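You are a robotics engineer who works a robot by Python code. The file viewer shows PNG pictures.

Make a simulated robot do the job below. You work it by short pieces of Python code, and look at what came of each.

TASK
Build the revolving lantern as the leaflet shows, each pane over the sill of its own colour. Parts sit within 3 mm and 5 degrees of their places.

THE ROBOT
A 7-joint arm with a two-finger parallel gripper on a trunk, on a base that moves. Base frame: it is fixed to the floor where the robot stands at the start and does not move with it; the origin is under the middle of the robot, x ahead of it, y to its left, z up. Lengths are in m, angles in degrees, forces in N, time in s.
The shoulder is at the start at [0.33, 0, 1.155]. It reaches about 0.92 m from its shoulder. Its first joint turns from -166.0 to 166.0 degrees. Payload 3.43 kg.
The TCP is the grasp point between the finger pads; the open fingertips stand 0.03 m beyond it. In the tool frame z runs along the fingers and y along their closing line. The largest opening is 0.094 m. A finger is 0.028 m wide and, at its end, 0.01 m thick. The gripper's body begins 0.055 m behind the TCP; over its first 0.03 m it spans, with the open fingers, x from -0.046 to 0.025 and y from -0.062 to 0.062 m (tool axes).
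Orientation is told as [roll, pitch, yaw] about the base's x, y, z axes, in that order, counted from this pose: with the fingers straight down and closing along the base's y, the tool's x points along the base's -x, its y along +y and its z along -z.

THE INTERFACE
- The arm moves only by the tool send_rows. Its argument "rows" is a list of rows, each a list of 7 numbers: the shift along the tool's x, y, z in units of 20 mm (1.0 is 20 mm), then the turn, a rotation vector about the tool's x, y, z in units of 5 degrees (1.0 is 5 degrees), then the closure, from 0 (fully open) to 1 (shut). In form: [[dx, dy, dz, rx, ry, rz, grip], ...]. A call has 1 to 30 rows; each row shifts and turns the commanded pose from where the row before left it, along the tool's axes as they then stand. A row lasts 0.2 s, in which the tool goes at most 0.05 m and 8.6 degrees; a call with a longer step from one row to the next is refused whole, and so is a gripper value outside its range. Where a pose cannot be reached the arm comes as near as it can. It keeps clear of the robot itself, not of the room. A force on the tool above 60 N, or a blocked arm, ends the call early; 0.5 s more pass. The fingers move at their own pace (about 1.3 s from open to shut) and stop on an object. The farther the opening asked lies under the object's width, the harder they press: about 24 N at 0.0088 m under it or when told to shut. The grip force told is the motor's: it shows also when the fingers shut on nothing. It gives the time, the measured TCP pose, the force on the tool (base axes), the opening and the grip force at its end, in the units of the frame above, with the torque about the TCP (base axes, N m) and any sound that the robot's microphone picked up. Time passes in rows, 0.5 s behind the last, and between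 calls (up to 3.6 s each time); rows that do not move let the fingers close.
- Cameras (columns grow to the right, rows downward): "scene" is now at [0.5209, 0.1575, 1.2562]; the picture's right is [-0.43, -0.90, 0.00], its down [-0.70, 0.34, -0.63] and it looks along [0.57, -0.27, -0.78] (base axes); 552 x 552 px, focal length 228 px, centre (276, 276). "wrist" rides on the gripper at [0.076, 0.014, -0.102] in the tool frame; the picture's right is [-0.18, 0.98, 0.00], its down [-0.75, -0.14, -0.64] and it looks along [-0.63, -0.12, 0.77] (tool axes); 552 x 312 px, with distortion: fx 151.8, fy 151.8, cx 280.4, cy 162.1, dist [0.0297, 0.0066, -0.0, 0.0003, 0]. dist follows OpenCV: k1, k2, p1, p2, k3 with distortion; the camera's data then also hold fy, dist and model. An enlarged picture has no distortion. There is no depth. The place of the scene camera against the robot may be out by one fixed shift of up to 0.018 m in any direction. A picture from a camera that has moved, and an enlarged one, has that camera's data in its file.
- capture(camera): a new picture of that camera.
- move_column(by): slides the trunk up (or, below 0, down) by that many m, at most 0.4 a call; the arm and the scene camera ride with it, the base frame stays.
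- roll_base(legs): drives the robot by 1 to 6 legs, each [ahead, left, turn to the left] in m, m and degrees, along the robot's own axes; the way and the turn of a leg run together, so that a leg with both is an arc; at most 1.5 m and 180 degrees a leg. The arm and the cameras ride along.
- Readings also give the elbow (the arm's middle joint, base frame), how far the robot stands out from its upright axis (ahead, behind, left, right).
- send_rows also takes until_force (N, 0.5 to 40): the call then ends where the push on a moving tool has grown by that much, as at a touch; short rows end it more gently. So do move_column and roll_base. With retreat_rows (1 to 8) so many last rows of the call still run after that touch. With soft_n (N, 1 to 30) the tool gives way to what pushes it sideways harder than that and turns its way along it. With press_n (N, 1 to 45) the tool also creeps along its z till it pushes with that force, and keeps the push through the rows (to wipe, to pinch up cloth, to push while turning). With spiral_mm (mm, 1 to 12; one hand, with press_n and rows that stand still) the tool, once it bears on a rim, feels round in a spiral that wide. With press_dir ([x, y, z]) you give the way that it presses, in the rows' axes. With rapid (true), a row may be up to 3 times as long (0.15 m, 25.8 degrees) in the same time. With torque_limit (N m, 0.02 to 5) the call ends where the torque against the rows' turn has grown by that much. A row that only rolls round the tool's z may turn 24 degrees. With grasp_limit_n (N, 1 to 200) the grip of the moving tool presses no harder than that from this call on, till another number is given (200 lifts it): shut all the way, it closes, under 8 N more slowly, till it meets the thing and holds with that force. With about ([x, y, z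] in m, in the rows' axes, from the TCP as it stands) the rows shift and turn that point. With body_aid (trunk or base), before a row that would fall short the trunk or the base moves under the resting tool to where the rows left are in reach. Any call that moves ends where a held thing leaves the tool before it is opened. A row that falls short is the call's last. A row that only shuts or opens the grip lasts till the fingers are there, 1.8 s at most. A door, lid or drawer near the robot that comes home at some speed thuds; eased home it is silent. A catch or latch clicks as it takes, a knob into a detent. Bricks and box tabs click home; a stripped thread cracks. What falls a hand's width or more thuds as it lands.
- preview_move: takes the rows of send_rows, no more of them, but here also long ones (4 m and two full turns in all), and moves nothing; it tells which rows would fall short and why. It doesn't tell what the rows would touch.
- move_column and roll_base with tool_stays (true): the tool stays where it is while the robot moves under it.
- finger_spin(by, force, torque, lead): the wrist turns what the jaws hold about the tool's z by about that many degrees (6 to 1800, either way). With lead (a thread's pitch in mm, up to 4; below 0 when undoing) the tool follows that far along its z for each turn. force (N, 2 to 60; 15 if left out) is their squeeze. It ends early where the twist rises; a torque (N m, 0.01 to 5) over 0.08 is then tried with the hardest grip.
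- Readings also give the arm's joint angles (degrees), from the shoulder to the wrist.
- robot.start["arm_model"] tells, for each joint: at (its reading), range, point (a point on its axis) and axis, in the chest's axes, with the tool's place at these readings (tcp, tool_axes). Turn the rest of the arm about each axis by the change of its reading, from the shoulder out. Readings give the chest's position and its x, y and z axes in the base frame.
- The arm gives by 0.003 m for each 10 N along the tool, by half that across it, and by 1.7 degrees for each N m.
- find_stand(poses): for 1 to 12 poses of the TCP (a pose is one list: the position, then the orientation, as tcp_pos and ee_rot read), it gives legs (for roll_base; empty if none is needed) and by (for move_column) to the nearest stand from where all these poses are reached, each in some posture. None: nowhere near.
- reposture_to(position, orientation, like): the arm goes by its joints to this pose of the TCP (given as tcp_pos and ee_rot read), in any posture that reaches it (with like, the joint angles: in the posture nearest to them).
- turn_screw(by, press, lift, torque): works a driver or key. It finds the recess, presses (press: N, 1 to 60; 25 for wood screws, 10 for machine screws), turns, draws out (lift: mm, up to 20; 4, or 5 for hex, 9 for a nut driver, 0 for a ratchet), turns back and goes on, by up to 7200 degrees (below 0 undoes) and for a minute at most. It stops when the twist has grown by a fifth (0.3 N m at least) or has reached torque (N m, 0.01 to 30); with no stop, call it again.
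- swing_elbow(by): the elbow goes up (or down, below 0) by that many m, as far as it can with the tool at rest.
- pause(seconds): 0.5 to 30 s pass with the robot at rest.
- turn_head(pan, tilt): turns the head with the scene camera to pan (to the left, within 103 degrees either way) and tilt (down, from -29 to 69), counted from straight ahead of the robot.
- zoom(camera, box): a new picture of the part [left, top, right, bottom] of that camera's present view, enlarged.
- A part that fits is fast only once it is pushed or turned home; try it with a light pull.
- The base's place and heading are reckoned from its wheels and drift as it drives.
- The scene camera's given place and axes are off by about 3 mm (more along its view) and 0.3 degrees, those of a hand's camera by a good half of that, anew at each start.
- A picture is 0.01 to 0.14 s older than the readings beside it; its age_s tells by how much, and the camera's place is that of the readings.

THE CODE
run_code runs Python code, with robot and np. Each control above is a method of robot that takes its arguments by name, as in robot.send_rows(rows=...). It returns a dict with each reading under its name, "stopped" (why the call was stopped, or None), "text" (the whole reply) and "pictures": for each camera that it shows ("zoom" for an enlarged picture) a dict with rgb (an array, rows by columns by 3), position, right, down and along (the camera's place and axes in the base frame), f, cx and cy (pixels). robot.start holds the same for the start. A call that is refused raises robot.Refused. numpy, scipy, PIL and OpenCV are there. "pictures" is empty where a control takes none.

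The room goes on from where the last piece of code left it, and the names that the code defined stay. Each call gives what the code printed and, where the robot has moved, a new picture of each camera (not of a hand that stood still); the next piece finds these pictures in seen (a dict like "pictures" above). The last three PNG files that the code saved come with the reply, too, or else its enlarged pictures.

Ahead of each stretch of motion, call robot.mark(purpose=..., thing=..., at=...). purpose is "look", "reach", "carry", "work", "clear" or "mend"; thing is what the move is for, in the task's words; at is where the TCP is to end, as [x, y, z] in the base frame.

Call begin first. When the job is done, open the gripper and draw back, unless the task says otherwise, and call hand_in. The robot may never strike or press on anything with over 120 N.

Request:
begin()

```text
The code runs in /workdir/runs/start0.
clock: 0.0
tcp_pos: [0.5058, -0.4156, 1.1397]
ee_rot: [0.1, 0.0, 0.0]
contact_force: [-0.7, 0.2, 0.8]
moment: [-0.01, -0.02, 0.01]
grip_width: 0.0942
grip_force: 0.1
joint angles: [20.7, 94.7, 64.5, 93.1, -96.7, -115.2, -116.4]
elbow: [0.66, -0.1627, 1.2017]
trunk travel left (down, up): [-0.35, 0.26]
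robot x, y, heading: [0.0042, 0.0025, -0.1]
stands out: [0.732, 0.45, 0.29, 0.497]
chest position: [0.3293, -0.0, 1.1541]
chest axes: [[1.0, 0.0, -0.0002], [0.0, 1.0, 0.0001], [0.0002, -0.0001, 1.0]]
head pan, tilt: [-25.5, 51.2]
at 0 s; pictures: scene, wrist
```

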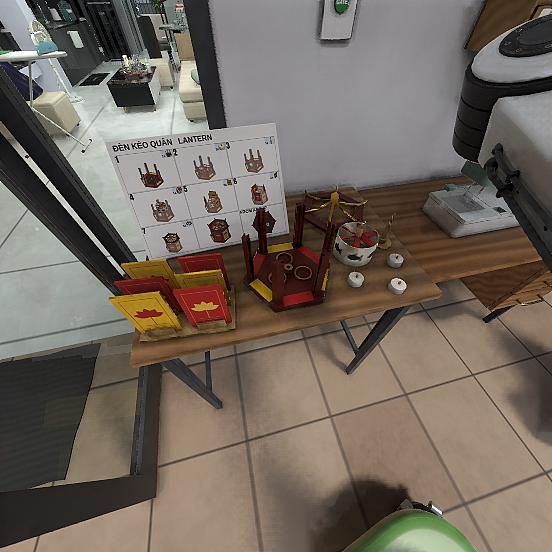

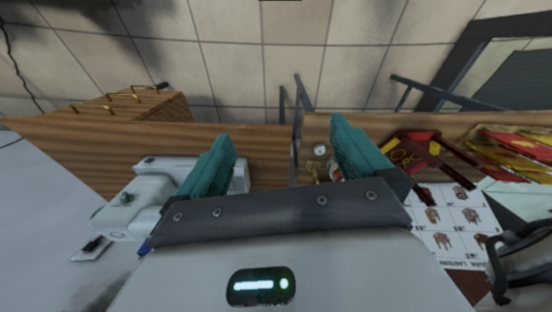

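```python
from PIL import Image
import cv2, json
def save(p,name):
    Image.fromarray(p['rgb']).save(name)
print(robot.start.keys())
print(robot.start['arm_model'])
z=robot.zoom(camera='scene',box=[100,110,300,280]); print(z['text']); save(z['pictures']['zoom'],'a.png'); print({k:v for k,v in z['pictures']['zoom'].items() if k!='rgb'}, z['pictures']['zoom']['rgb'].shape)
z=robot.zoom(camera='scene',box=[230,170,420,330]);save(z['pictures']['zoom'],'b.png')
z=robot.zoom(camera='scene',box=[100,230,250,360]);save(z['pictures']['zoom'],'c.png')
```

```text
dict_keys(['stopped', 'text', 'clock', 'tcp_pos', 'ee_rot', 'contact_force', 'moment', 'grip_width', 'grip_force', 'joint angles', 'elbow', 'trunk travel left (down, up)', 'robot x, y, heading', 'stands out', 'chest position', 'chest axes', 'head pan, tilt', 'pictures', 'arm_model'])
{'at': [20.72, 94.7, 64.46, 93.11, -96.69, -115.17, -116.42], 'range': [[-164.0, 164.0], [-66.0, 124.0], [-147.0, 147.0], [2.0, 147.0], [-164.0, 164.0], [-115.0, 115.0], [-172.0, 172.0]], 'point': [[-0.0002, 0.0001, 0.1003], [-0.0002, 0.0001, 0.0003], [0.1035, -0.0392, 0.0094], [0.3324, -0.1619, 0.0469], [0.3242, -0.2622, 0.0955], [0.1763, -0.415, 0.1905], [0.1763, -0.4149, 0.1205]], 'axis': [[0.0002, -0.0001, -1.0], [-0.3538, -0.9353, 0.0], [0.9322, -0.3526, 0.0822], [-0.0832, -0.4294, -0.8993], [-0.4024, -0.8111, 0.4245], [-0.8958, 0.4445, 0.0001], [0.0002, 0.0008, -1.0]], 'slides': [False, False, False, False, False, False, False], 'tcp': [0.1764, -0.4148, -0.0145], 'tool_axes': [[-1.0, -0.0005, -0.0002], [-0.0005, 1.0, 0.0008], [0.0002, 0.0008, -1.0]]}
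2.76 times; it has an f, cx and cy of its own
{'position': array([0.5209, 0.1575, 1.2562]), 'right': array([-0.4304, -0.9026,  0.    ]), 'down': array([-0.7038,  0.3356, -0.6262]), 'along': array([ 0.5652, -0.2695, -0.7797]), 'f': 628.8, 'cx': 485.8, 'cy': 499.6, 'age_s': 0.017} (552, 552, 3)
at 0 s; pictures: a.png, b.png, c.png
```

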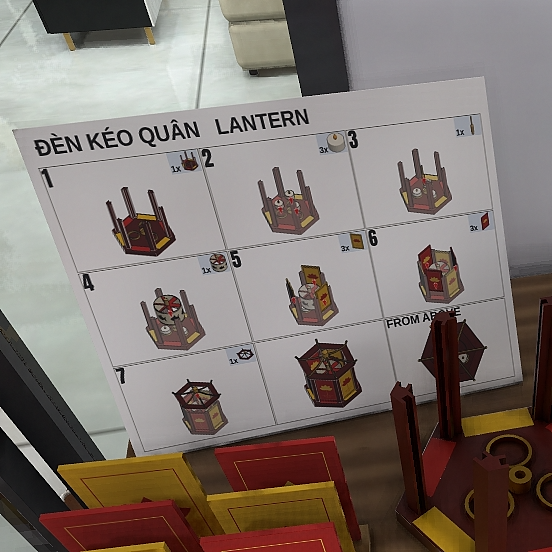

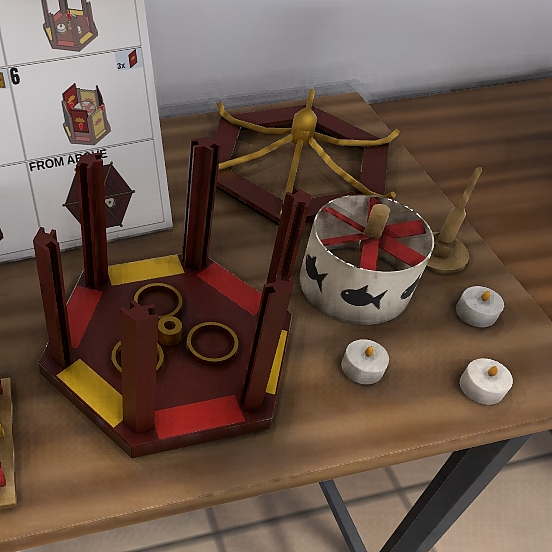

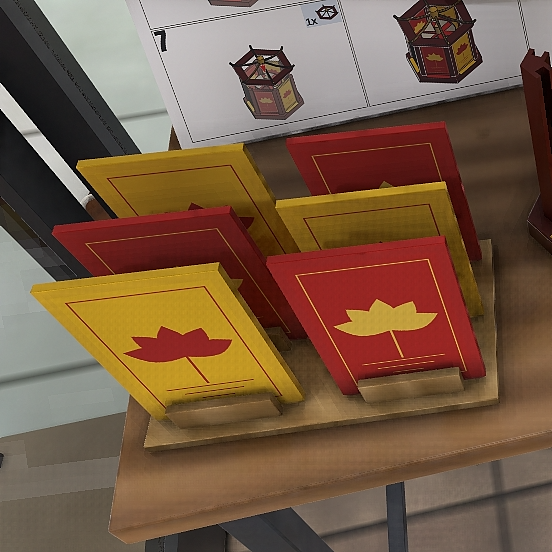

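```python
def zm(box,name=None,cam='scene',up=1):
    z=robot.zoom(camera=cam,box=box); p=z['pictures']['zoom']
    if name:
        im=Image.fromarray(p['rgb'])
        if up!=1: im=im.resize((int(im.width*up),int(im.height*up)),Image.LANCZOS)
        im.save(name)
    return p
zm([110,135,200,225],'a.png',up=1.8)
zm([190,125,280,215],'b.png',up=1.8)
zm([150,180,285,275],'c.png',up=1.8)
```

```text
at 0 s; pictures: a.png, b.png, c.png
```

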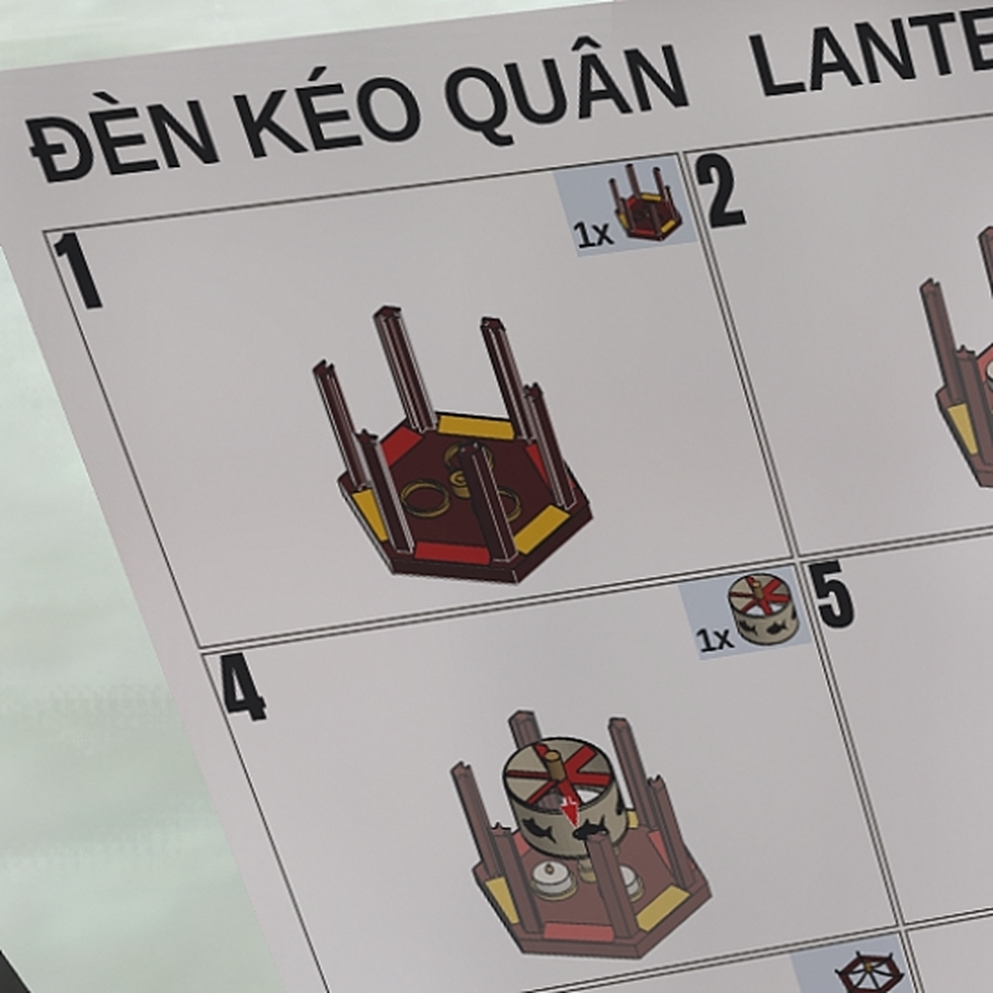

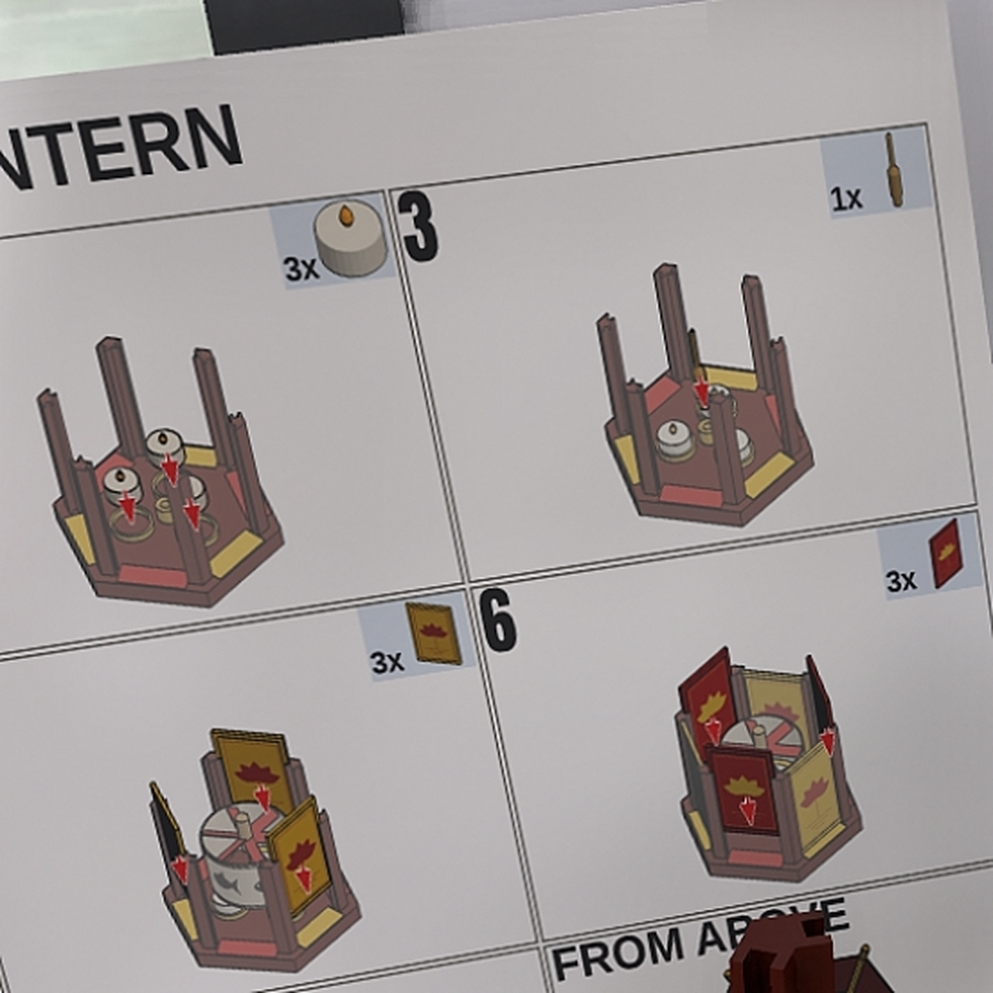

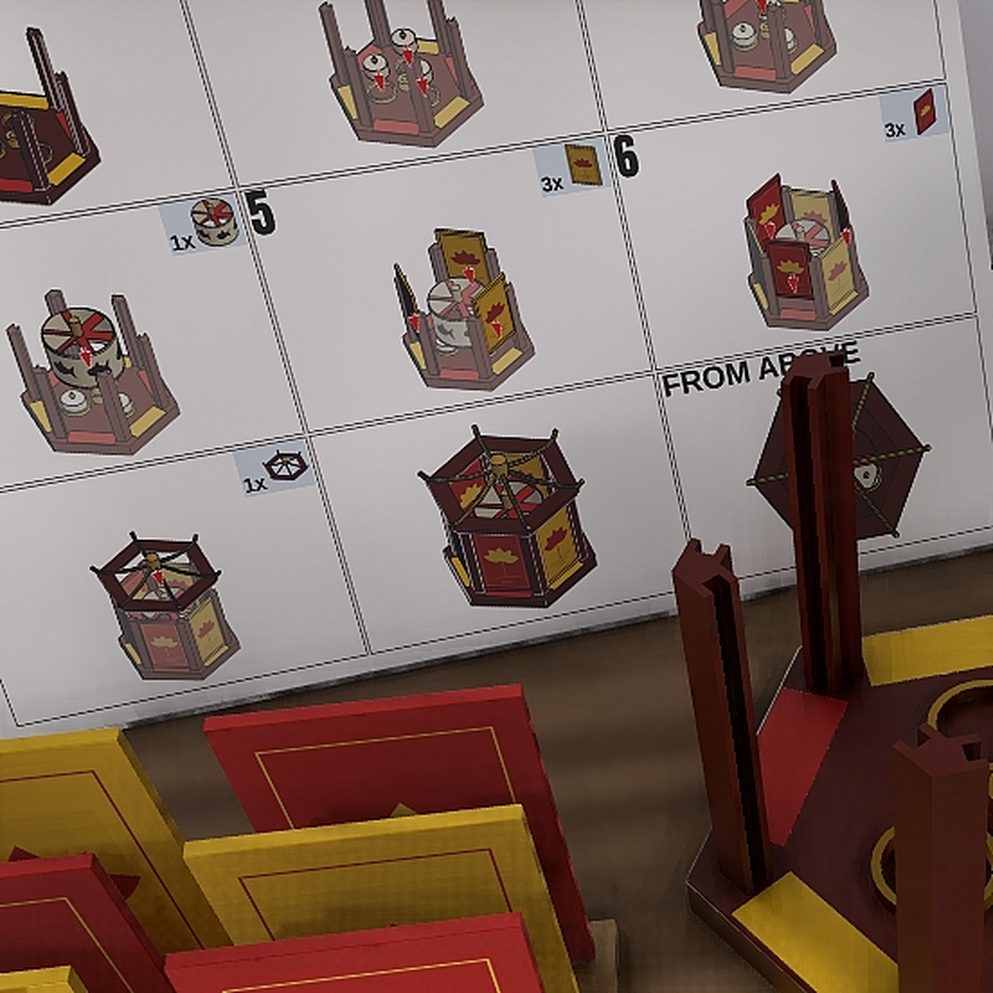

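```python
zm([155,222,195,262],'a.png',up=1.5)
zm([198,210,240,252],'b.png',up=1.5)
zm([240,200,285,245],'c.png',up=1.5)
```

```text
at 0 s; pictures: a.png, b.png, c.png
```

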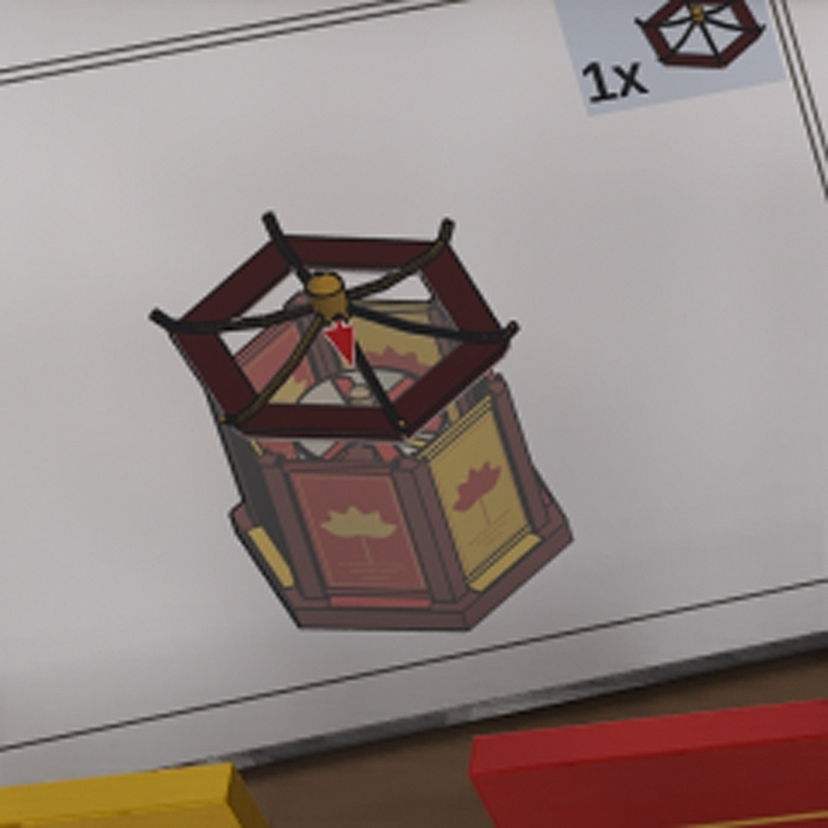

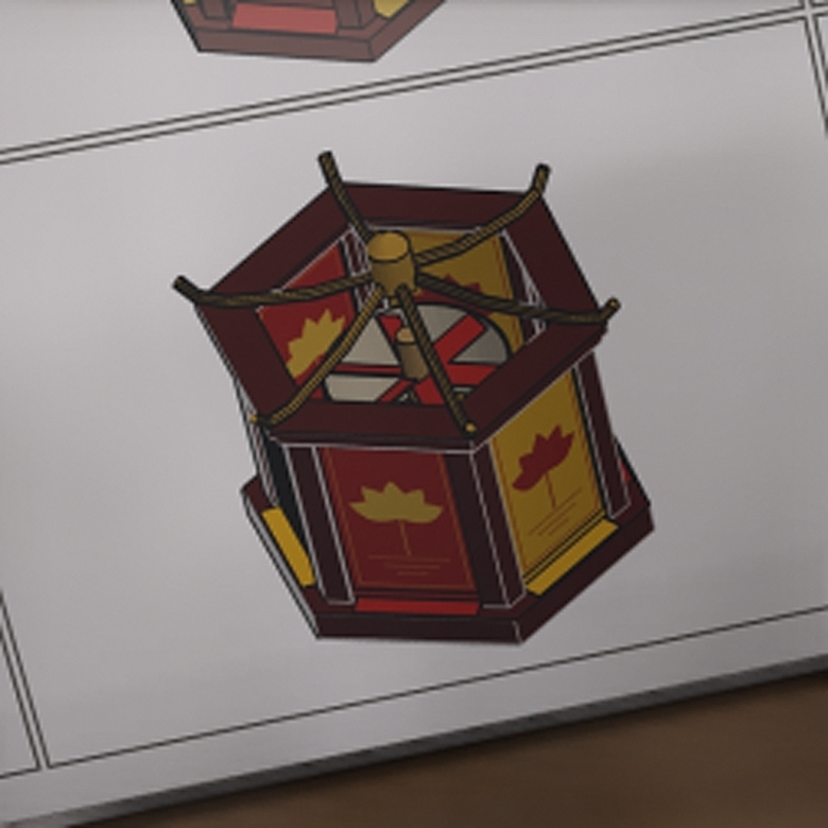

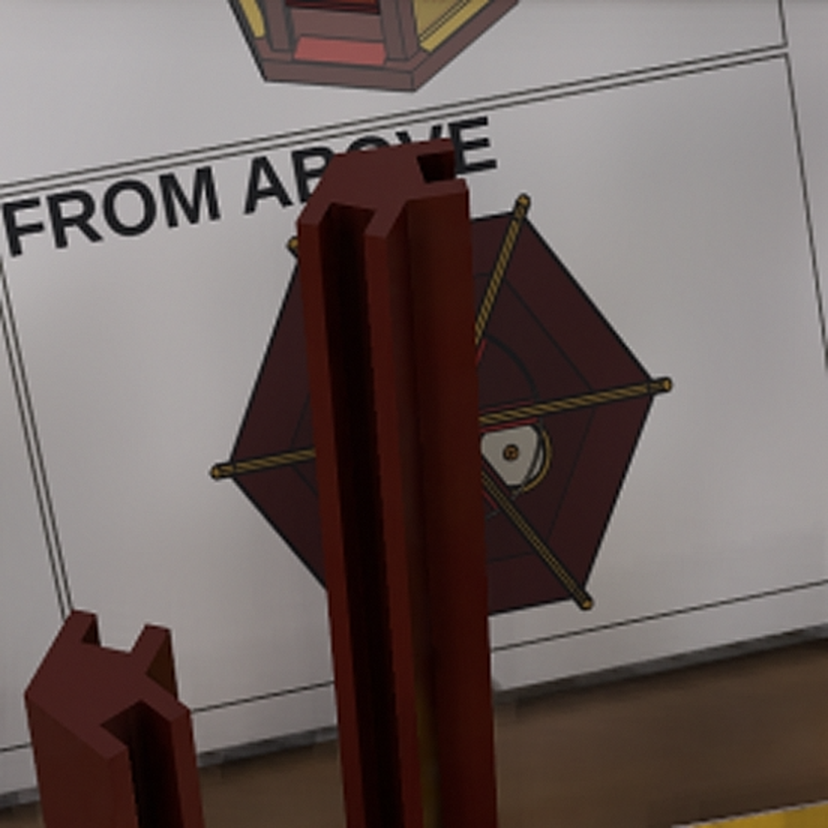

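```python
zm([238,200,348,320],'a.png',up=2)
zm([295,175,385,265],'b.png',up=2)
zm([330,205,420,300],'c.png',up=2)
```

```text
at 0 s; pictures: a.png, b.png, c.png
```

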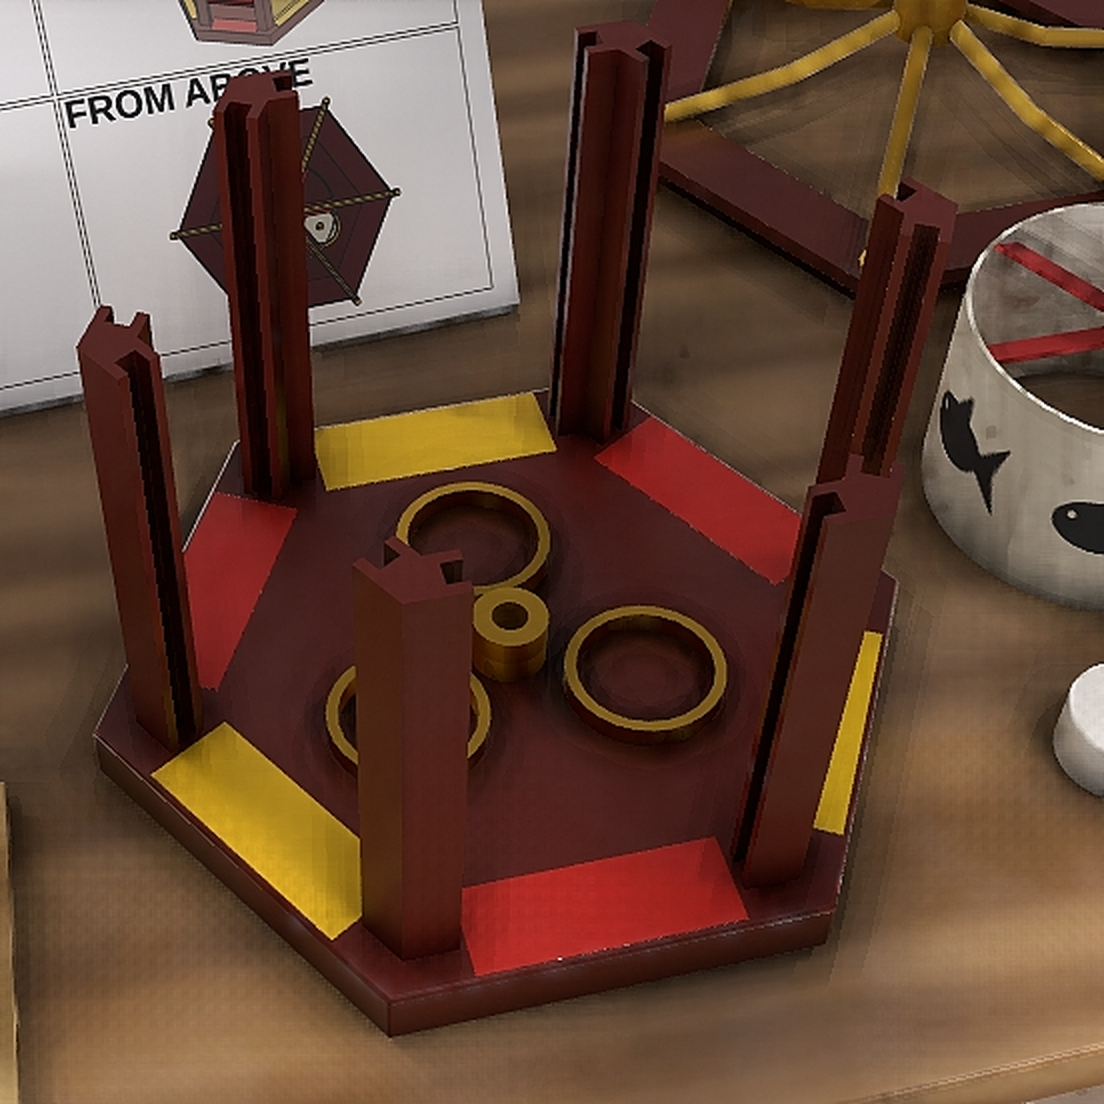

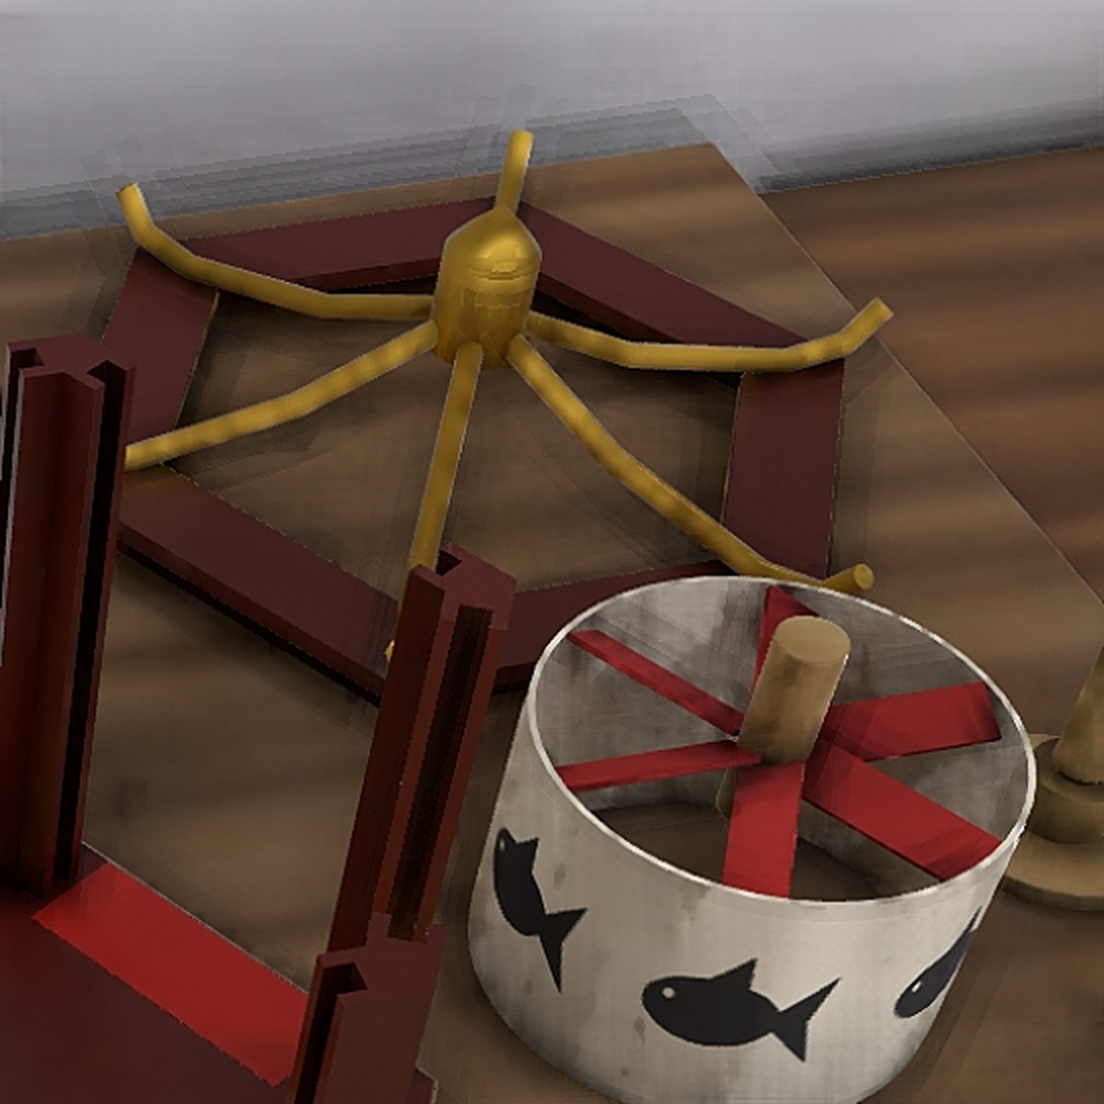

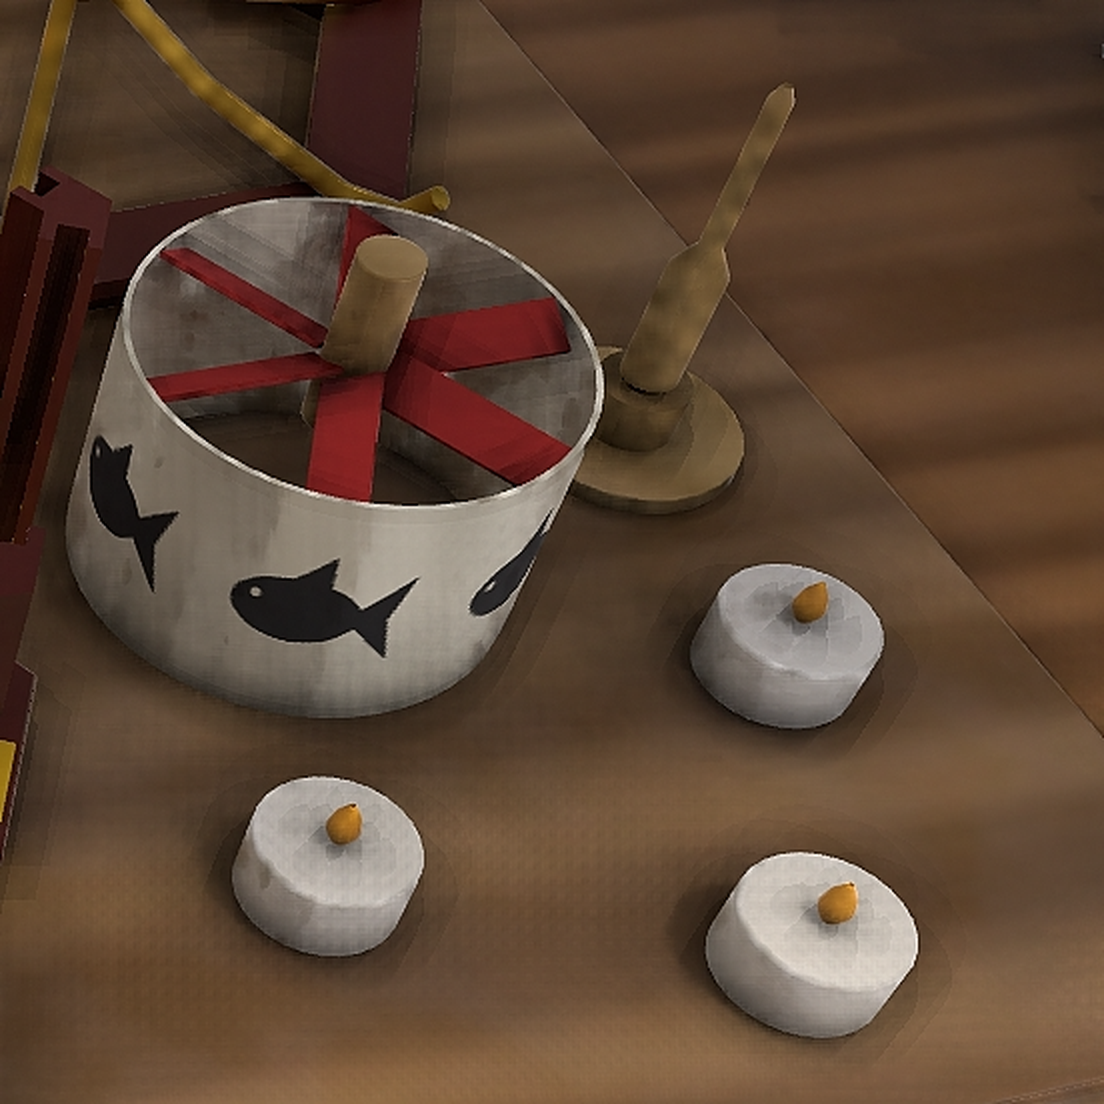

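```python
W0={}
W0['a']=zm([295,125,365,195],'a.png',cam='wrist',up=1.6)
W0['b']=zm([375,110,485,220],'b.png',cam='wrist',up=1.6)
W0['c']=zm([460,100,552,192],'c.png',cam='wrist',up=1.6)
for k,p in W0.items(): print({a:b for a,b in p.items() if a!='rgb'},p['rgb'].shape)
print({a:b for a,b in robot.start['pictures']['wrist'].items() if a!='rgb'})
print({a:b for a,b in robot.start['pictures']['scene'].items() if a!='rgb'})
```

```text
{'position': array([ 0.4313, -0.4009,  1.2421]), 'right': array([0.1837, 0.983 , 0.0019]), 'down': array([ 0.7534, -0.1421,  0.6421]), 'along': array([ 0.6314, -0.1166, -0.7667]), 'f': 683.5, 'cx': 54.5, 'cy': 166.5, 'age_s': 0.047} (315, 552, 3)
{'position': array([ 0.4313, -0.4009,  1.2421]), 'right': array([0.1837, 0.983 , 0.0019]), 'down': array([ 0.7534, -0.1421,  0.6421]), 'along': array([ 0.6314, -0.1166, -0.7667]), 'f': 441.6, 'cx': -138.5, 'cy': 149.0, 'age_s': 0.047} (315, 552, 3)
{'position': array([ 0.4313, -0.4009,  1.2421]), 'right': array([0.1837, 0.983 , 0.0019]), 'down': array([ 0.7534, -0.1421,  0.6421]), 'along': array([ 0.6314, -0.1166, -0.7667]), 'f': 546.5, 'cx': -433.4, 'cy': 211.9, 'age_s': 0.047} (315, 552, 3)
{'position': array([ 0.4313, -0.4009,  1.2421]), 'right': array([0.1837, 0.983 , 0.0019]), 'down': array([ 0.7534, -0.1421,  0.6421]), 'along': array([ 0.6314, -0.1166, -0.7667]), 'f': 151.8, 'cx': 280.4, 'cy': 162.1, 'fy': 151.8, 'dist': array([ 0.0297,  0.0066, -0.    ,  0.0003,  0.    ]), 'model': 'radial', 'age_s': 0.047}
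{'position': array([0.5209, 0.1575, 1.2562]), 'right': array([-0.4304, -0.9026,  0.    ]), 'down': array([-0.7038,  0.3356, -0.6262]), 'along': array([ 0.5652, -0.2695, -0.7797]), 'f': 227.8, 'cx': 276.0, 'cy': 276.0, 'age_s': 0.017}
at 0 s; pictures: a.png, b.png, c.png
```

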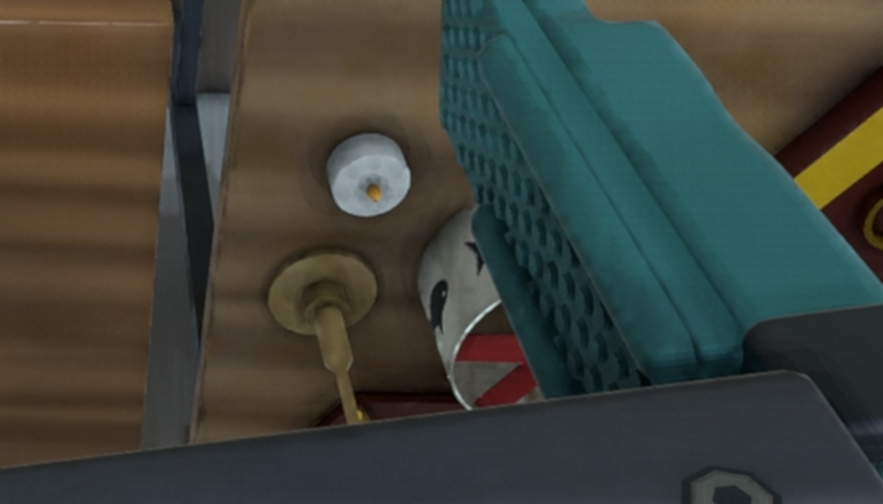

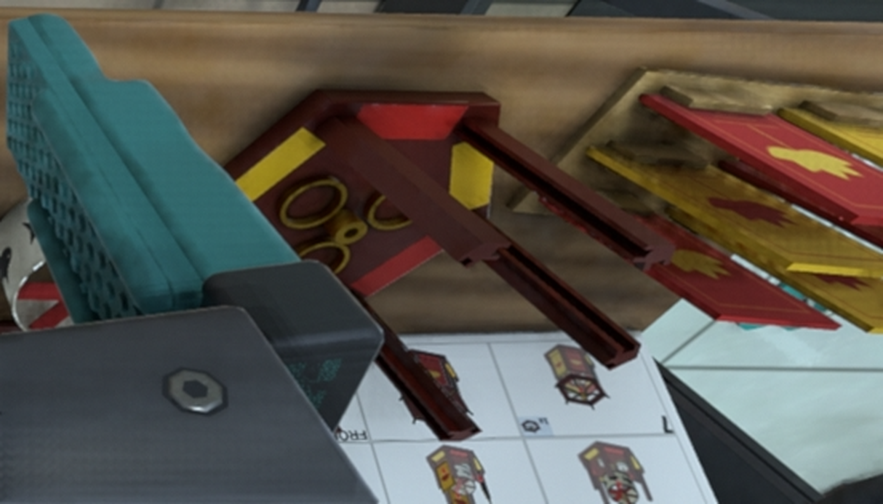

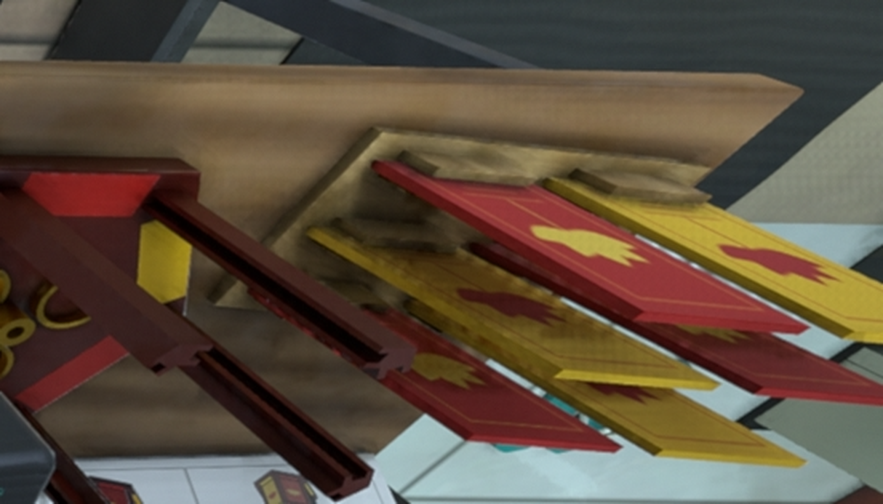

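```python
from scipy.spatial.transform import Rotation as Rot
from scipy.optimize import least_squares
np.set_printoptions(precision=4,suppress=True,linewidth=150)
def ray(p,u,v,up=1):
    # u,v in displayed (upscaled) pixel coords
    u=(u+0.5)/up-0.5; v=(v+0.5)/up-0.5
    x=(u-p['cx'])/p['f']; y=(v-p['cy'])/p.get('fy',p['f'])
    if 'dist' in p:
        K=np.array([[p['f'],0,p['cx']],[0,p['fy'],p['cy']],[0,0,1]])
        x,y=cv2.undistortPoints(np.array([[[u,v]]],float),K,np.array(p['dist']))[0,0]
    d=np.array(p['along'])+x*np.array(p['right'])+y*np.array(p['down'])
    return np.array(p['position'],float), d/np.linalg.norm(d)
def tri(rays):
    A=np.zeros((3,3));b=np.zeros(3)
    for o,d in rays:
        M=np.eye(3)-np.outer(d,d);A+=M;b+=M@o
    X=np.linalg.solve(A,b)
    return X,[np.linalg.norm(np.cross(X-o,d)) for o,d in rays]
def onz(r,z):
    o,d=r; return o+d*(z-o[2])/d[2]
def proj(p,X,up=1):
    X=np.atleast_2d(X)-np.array(p['position'])
    x=X@np.array(p['right']);y=X@np.array(p['down']);z=X@np.array(p['along'])
    x=x/z;y=y/z
    if 'dist' in p:
        k1,k2,p1,p2,k3=p['dist'];r2=x*x+y*y;s=1+k1*r2+k2*r2*r2+k3*r2**3
        x,y=x*s+2*p1*x*y+p2*(r2+2*x*x), y*s+p1*(r2+2*y*y)+2*p2*x*y
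    uv=np.c_[p['cx']+p['f']*x,p['cy']+p.get('fy',p['f'])*y]
    return (uv+0.5)*up-0.5
S0={}
S0['base']=zm([238,200,348,320]);S0['roof']=zm([295,175,385,265]);S0['cand']=zm([330,205,420,300]);S0['panes']=zm([100,230,250,360])
pairs={
'candle far tip':(ray(S0['cand'],812,603,2),ray(W0['a'],374,191,1.6)),
'socket':(ray(S0['base'],510,616,2),ray(W0['b'],351,232,1.6)),
'ring':(ray(S0['base'],646,667,2),ray(W0['b'],314,203,1.6)),
'red sill c1':(ray(S0['base'],747,917,2),ray(W0['b'],357,105,1.6)),
'red sill c2':(ray(S0['base'],478,974,2),ray(W0['b'],467,107,1.6)),
'red sill c3':(ray(S0['base'],716,838,2),ray(W0['b'],383,138,1.6)),
'post1':(ray(S0['base'],855,490,2),ray(W0['b'],482,253,1.6)),
'post2':(ray(S0['base'],410,572,2),ray(W0['b'],657,256,1.6)),
'pane red':(ray(S0['panes'],444,238),ray(W0['c'],640,319,1.6)),
'pane red2':(ray(S0['panes'],268,260),ray(W0['c'],806,329,1.6)),
'table corner':(ray(S0['panes'],108,530),ray(W0['c'],803,90,1.6)),
}
for k,v in pairs.items():
    X,e=tri(v);print(k,X,np.array(e))
```

```text
candle far tip [ 0.7643 -0.3206  0.8103] [0.0009 0.0009]
socket [ 0.8482 -0.0328  0.8246] [0.0011 0.0011]
ring [ 0.822  -0.0615  0.8157] [0.0007 0.0007]
red sill c1 [ 0.7458 -0.0487  0.8051] [0.0004 0.0004]
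red sill c2 [0.7576 0.0224 0.8103] [0.0006 0.0006]
red sill c3 [ 0.7576 -0.043   0.8298] [0.0012 0.0012]
post1 [ 0.7582 -0.0612  0.9441] [0.0013 0.0013]
post2 [0.7759 0.0332 0.9463] [0.0016 0.0016]
pane red [0.78   0.1422 0.9357] [0.0021 0.0021]
pane red2 [0.8011 0.2202 0.9365] [0.0011 0.0011]
table corner [0.7767 0.3561 0.7962] [0.0009 0.0009]
at 0 s; pictures: 018_zoom.png, 019_zoom.png, 020_zoom.png
```

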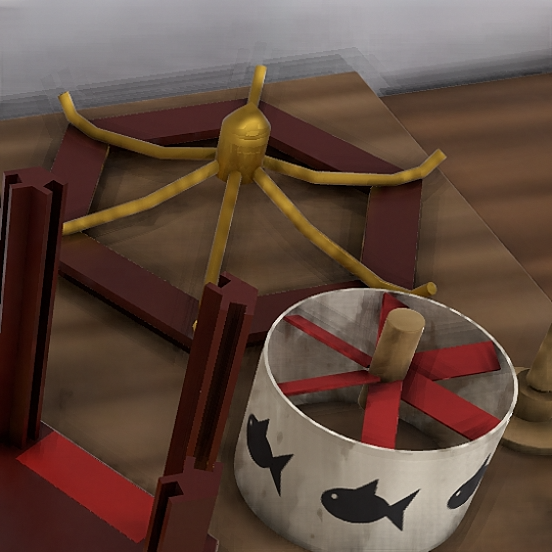

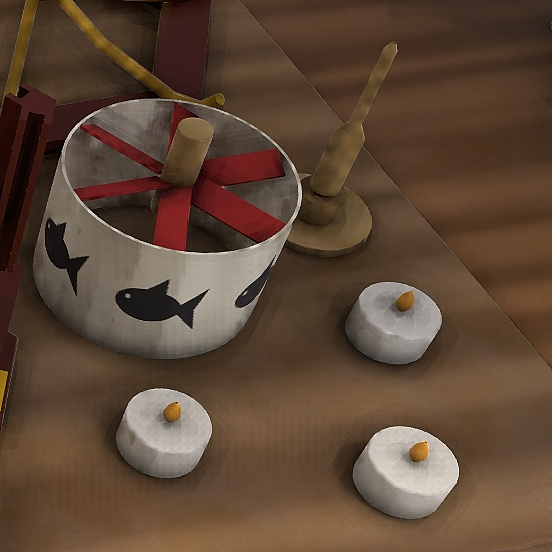

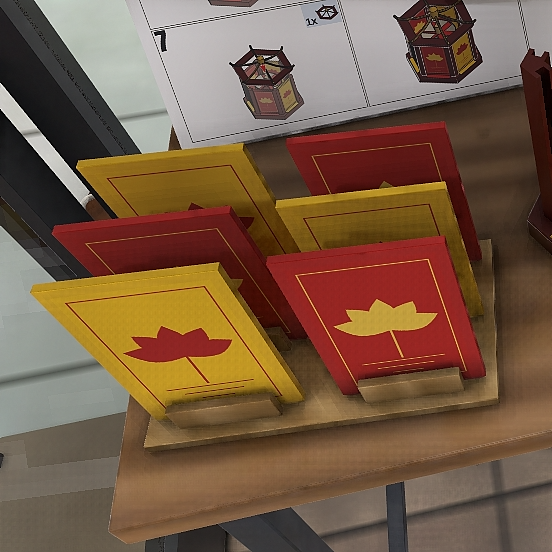

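```python
zt=0.795
for k,(p,u,v,up,z) in {
'candA top':(S0['cand'],335,842,2,zt+0.018),'candB top':(S0['cand'],826,921,2,zt+0.018),'candC top':(S0['cand'],800,622,2,zt+0.018),
'candA L':(S0['cand'],246,835,2,zt+0.018),'candA R':(S0['cand'],424,857,2,zt+0.018),
'spindle foot':(S0['cand'],650,440,2,zt+0.004),
'drum bottom':(S0['cand'],290,550,2,zt),
'roof c1':(S0['roof'],500,200,2,zt+.008),'roof c2':(S0['roof'],845,360,2,zt+.008),'roof c3':(S0['roof'],140,245,2,zt+.008),'roof c4':(S0['roof'],385,690,2,zt+.008),
'tablecorner':(S0['roof'],715,145,2,zt),
'b1':(S0['base'],391,1003,2,zt+.012),'b1low':(S0['base'],391,1034,2,zt),'b2':(S0['base'],837,908,2,zt+.012),'b3':(S0['base'],96,737,2,zt+.012),'b4':(S0['base'],896,575,2,zt+.012),
'r1':(S0['base'],646,667,2,zt+.018),'r2':(S0['base'],474,538,2,zt+.018),'r3':(S0['base'],408,715,2,zt+.018),
}.items(): print(k,onz(ray(p,u,v,up),z))
zm([420,0,552,300],'a.png',up=1.5)
save(robot.start['pictures']['wrist'],'w.png'); Image.open('w.png').resize((1380,780),Image.LANCZOS).save('w.png')
```

```text
candA top [ 0.7523 -0.1736  0.813 ]
candB top [ 0.6912 -0.2528  0.813 ]
candC top [ 0.7584 -0.3101  0.813 ]
candA L [ 0.7621 -0.1576  0.813 ]
candA R [ 0.7409 -0.1881  0.813 ]
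spindle foot [ 0.8296 -0.3364  0.799 ]
drum bottom [ 0.8398 -0.2344  0.795 ]
roof c1 [ 1.1129 -0.3654  0.803 ]
roof c2 [ 1.0038 -0.405   0.803 ]
roof c3 [ 1.138  -0.2569  0.803 ]
roof c4 [ 0.9409 -0.2117  0.803 ]
tablecorner [ 1.1206 -0.4526  0.795 ]
b1 [0.7606 0.0446 0.807 ]
b1low [0.7589 0.0454 0.795 ]
b2 [ 0.7368 -0.0698  0.807 ]
b3 [0.8698 0.0812 0.807 ]
b4 [ 0.8261 -0.1479  0.807 ]
r1 [ 0.823  -0.0626  0.813 ]
r2 [ 0.8866 -0.0418  0.813 ]
r3 [0.836  0.0037 0.813 ]
at 0 s; pictures: a.png, w.png
```

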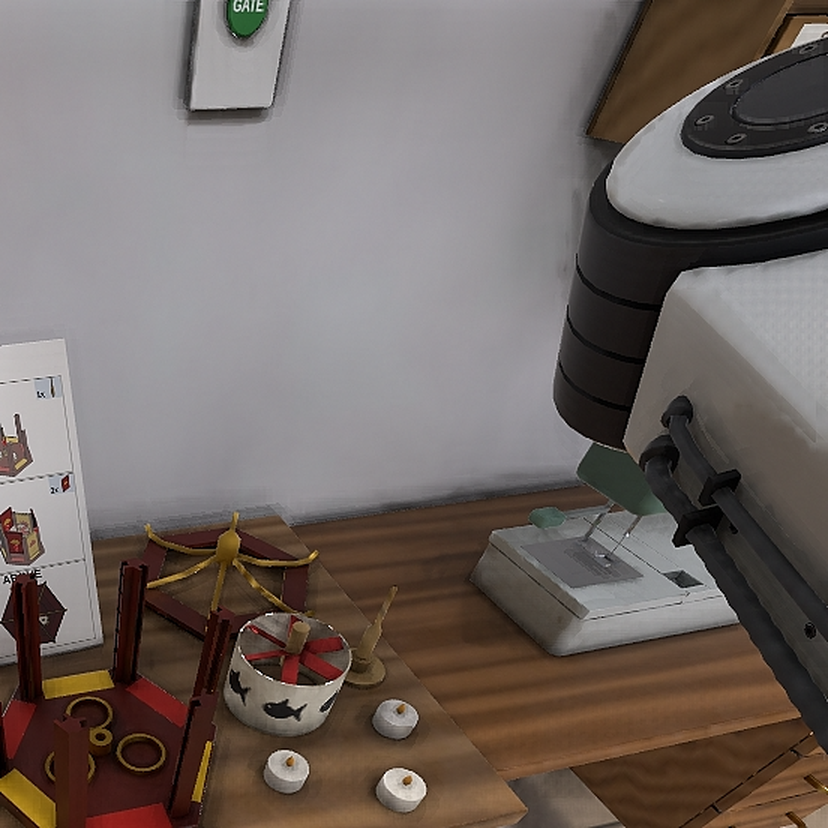

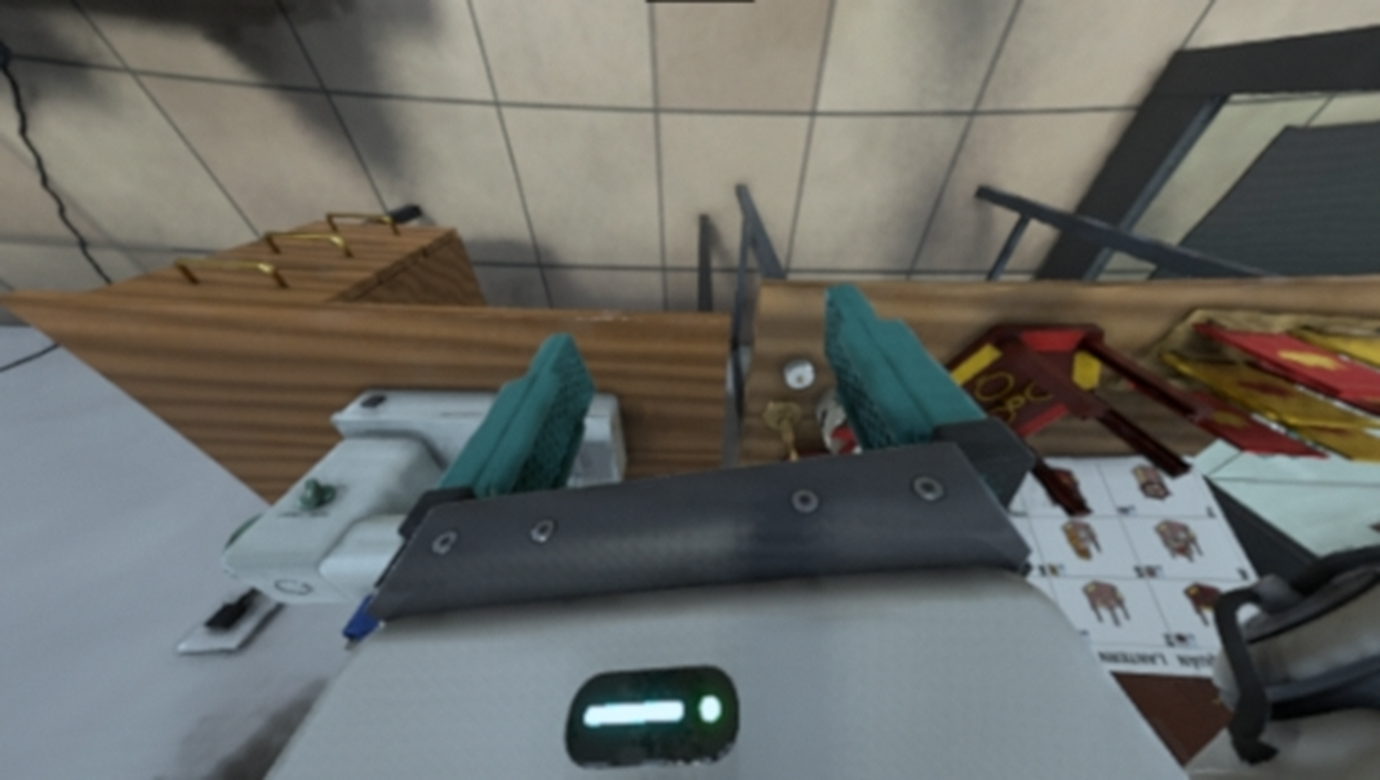

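```python
R0=np.diag([-1.,1,-1])
def Rof(rpy): return Rot.from_euler('xyz',rpy,degrees=True).as_matrix()@R0
def rpy_of(R): return Rot.from_matrix(R@R0.T).as_euler('xyz',degrees=True)
ST={'r':robot.start,'grip':0.0}
LOG=[]
def cur():
    r=ST['r']; return np.array(r['tcp_pos'],float),np.array(r['ee_rot'],float)
def gw(w): return float(np.clip(1-w/0.094,0,1))
def path(wps,v=0.035,w=7.5,blend=0.03,start=None,ease=True):
    """wps: list of (pos,rpy,grip or None); rpy unwrapped. returns list of (pos,rpy,grip) per row"""
    p0,e0=cur() if start is None else start
    e0=np.array(e0,float)
    first=np.array(wps[0][1],float)
    if 'yaw' in ST and start is None: e0[2]+=360*np.round((ST['yaw']-e0[2])/360)
    P=[np.r_[p0,e0,ST['grip']]]
    for wp in wps:
        g=wp[2] if len(wp)>2 and wp[2] is not None else P[-1][6]
        P.append(np.r_[wp[0],wp[1],g])
    P=np.array(P)
    pts=[P[0]]
    for i in range(1,len(P)-1):
        a,b,c=P[i-1],P[i],P[i+1]
        la=np.linalg.norm((b-a)[:3]);lc=np.linalg.norm((c-b)[:3])
        bl=blend[i-1] if hasattr(blend,'__len__') else blend
        fa=min(bl/max(la,1e-6),0.5);fc=min(bl/max(lc,1e-6),0.5)
        A=b+(a-b)*fa;C=b+(c-b)*fc
        for t in np.linspace(0,1,15): pts.append((1-t)**2*A+2*t*(1-t)*b+t*t*C)
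    pts.append(P[-1]);pts=np.array(pts)
    d=np.diff(pts,axis=0)
    cost=np.maximum(np.linalg.norm(d[:,:3],axis=1)/v,np.linalg.norm(d[:,3:6],axis=1)/w)+1e-9
    s=np.r_[0,np.cumsum(cost)];L=s[-1]
    if ease:
        n=max(2,int(np.ceil(L+1.5)))
        sp=np.ones(n)
        for i,f in enumerate([0.45,0.8]):
            if i<n: sp[i]=min(sp[i],f); sp[-1-i]=min(sp[-1-i],f*0.9)
        while sp.sum()<L: sp=np.insert(sp,len(sp)//2,1.0)
    else:
        sp=np.ones(max(1,int(np.ceil(L))))
    ss=np.cumsum(sp)/sp.sum()*L
    Q=np.array([np.interp(ss,s,pts[:,k]) for k in range(7)]).T
    return np.r_[p0,e0],Q
def rows_of(st,Q):
    p=st[:3].copy();R=Rof(st[3:6]);rows=[]
    for q in Q:
        Rn=Rof(q[3:6]);d=R.T@(q[:3]-p)/0.02
        rv=Rot.from_matrix(R.T@Rn).as_rotvec(degrees=True)/5
        rows.append([float(x) for x in np.r_[d,rv,np.clip(q[6],0,1)]]);p=q[:3];R=Rn
    return rows
def show(r):
    print('t',r['clock'],'tcp',r['tcp_pos'],'rot',r['ee_rot'],'F',r['contact_force'],'M',r['moment'],'w',r['grip_width'],'gf',r['grip_force'],'\n  q',r['joint angles'],'elbow',r['elbow'],'stopped',r['stopped'])
    ex=[l for l in r['text'].split('\n') if not any(l.startswith(k) for k in ['clock','tcp_pos','ee_rot','contact_force','moment','grip_','joint angles','elbow','trunk travel','robot x','stands out','chest','head pan'])]
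    if ex: print('  ',ex)
def send(rows,**kw):
    r=robot.send_rows(rows=rows,**kw);ST['r']=r;ST['grip']=rows[-1][6];LOG.append(r);show(r);return r
def go(wps,v=0.035,w=7.5,blend=0.03,prev=False,ease=True,tail=0,**kw):
    st,Q=path(wps,v,w,blend,ease=ease);rows=rows_of(st,Q)
    rows+= [[0,0,0,0,0,0,rows[-1][6]]]*tail
    if prev:
        print(len(rows),'rows');r=robot.preview_move(rows=rows[:30]);print(r['text']);return rows
    for i in range(0,len(rows),30):
        r=send(rows[i:i+30],**kw)
        if r['stopped']: break
    ST['yaw']=Q[-1][5]
    return r
rows=go([([0.64,-0.29,1.04],[0,0,25]),([0.691,-0.253,0.90],[0,0,47]),([0.691,-0.253,0.83],[0,0,47])],prev=True)
for ps in [[0.823,-0.063,0.85,0,0,47],[0.886,-0.042,0.85,0,0,167],[0.836,0.004,0.85,0,0,-73],[1.03,-0.31,0.87,0,0,0],[0.85,0.28,0.95,0,0,-12]]:
    print(ps,robot.find_stand(poses=[ps])['text'])
```

```text
14 rows
every row is in reach
[0.823, -0.063, 0.85, 0, 0, 47] legs: []
by: 0.0
[0.886, -0.042, 0.85, 0, 0, 167] legs: []
by: 0.0
[0.836, 0.004, 0.85, 0, 0, -73] legs: []
by: 0.0
[1.03, -0.31, 0.87, 0, 0, 0] legs: [[0.225, 0.0, 0.0]]
by: 0.0
[0.85, 0.28, 0.95, 0, 0, -12] legs: [[0.075, 0.0, 0.0]]
by: 0.0
at 0 s; pictures: scene, wrist
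```

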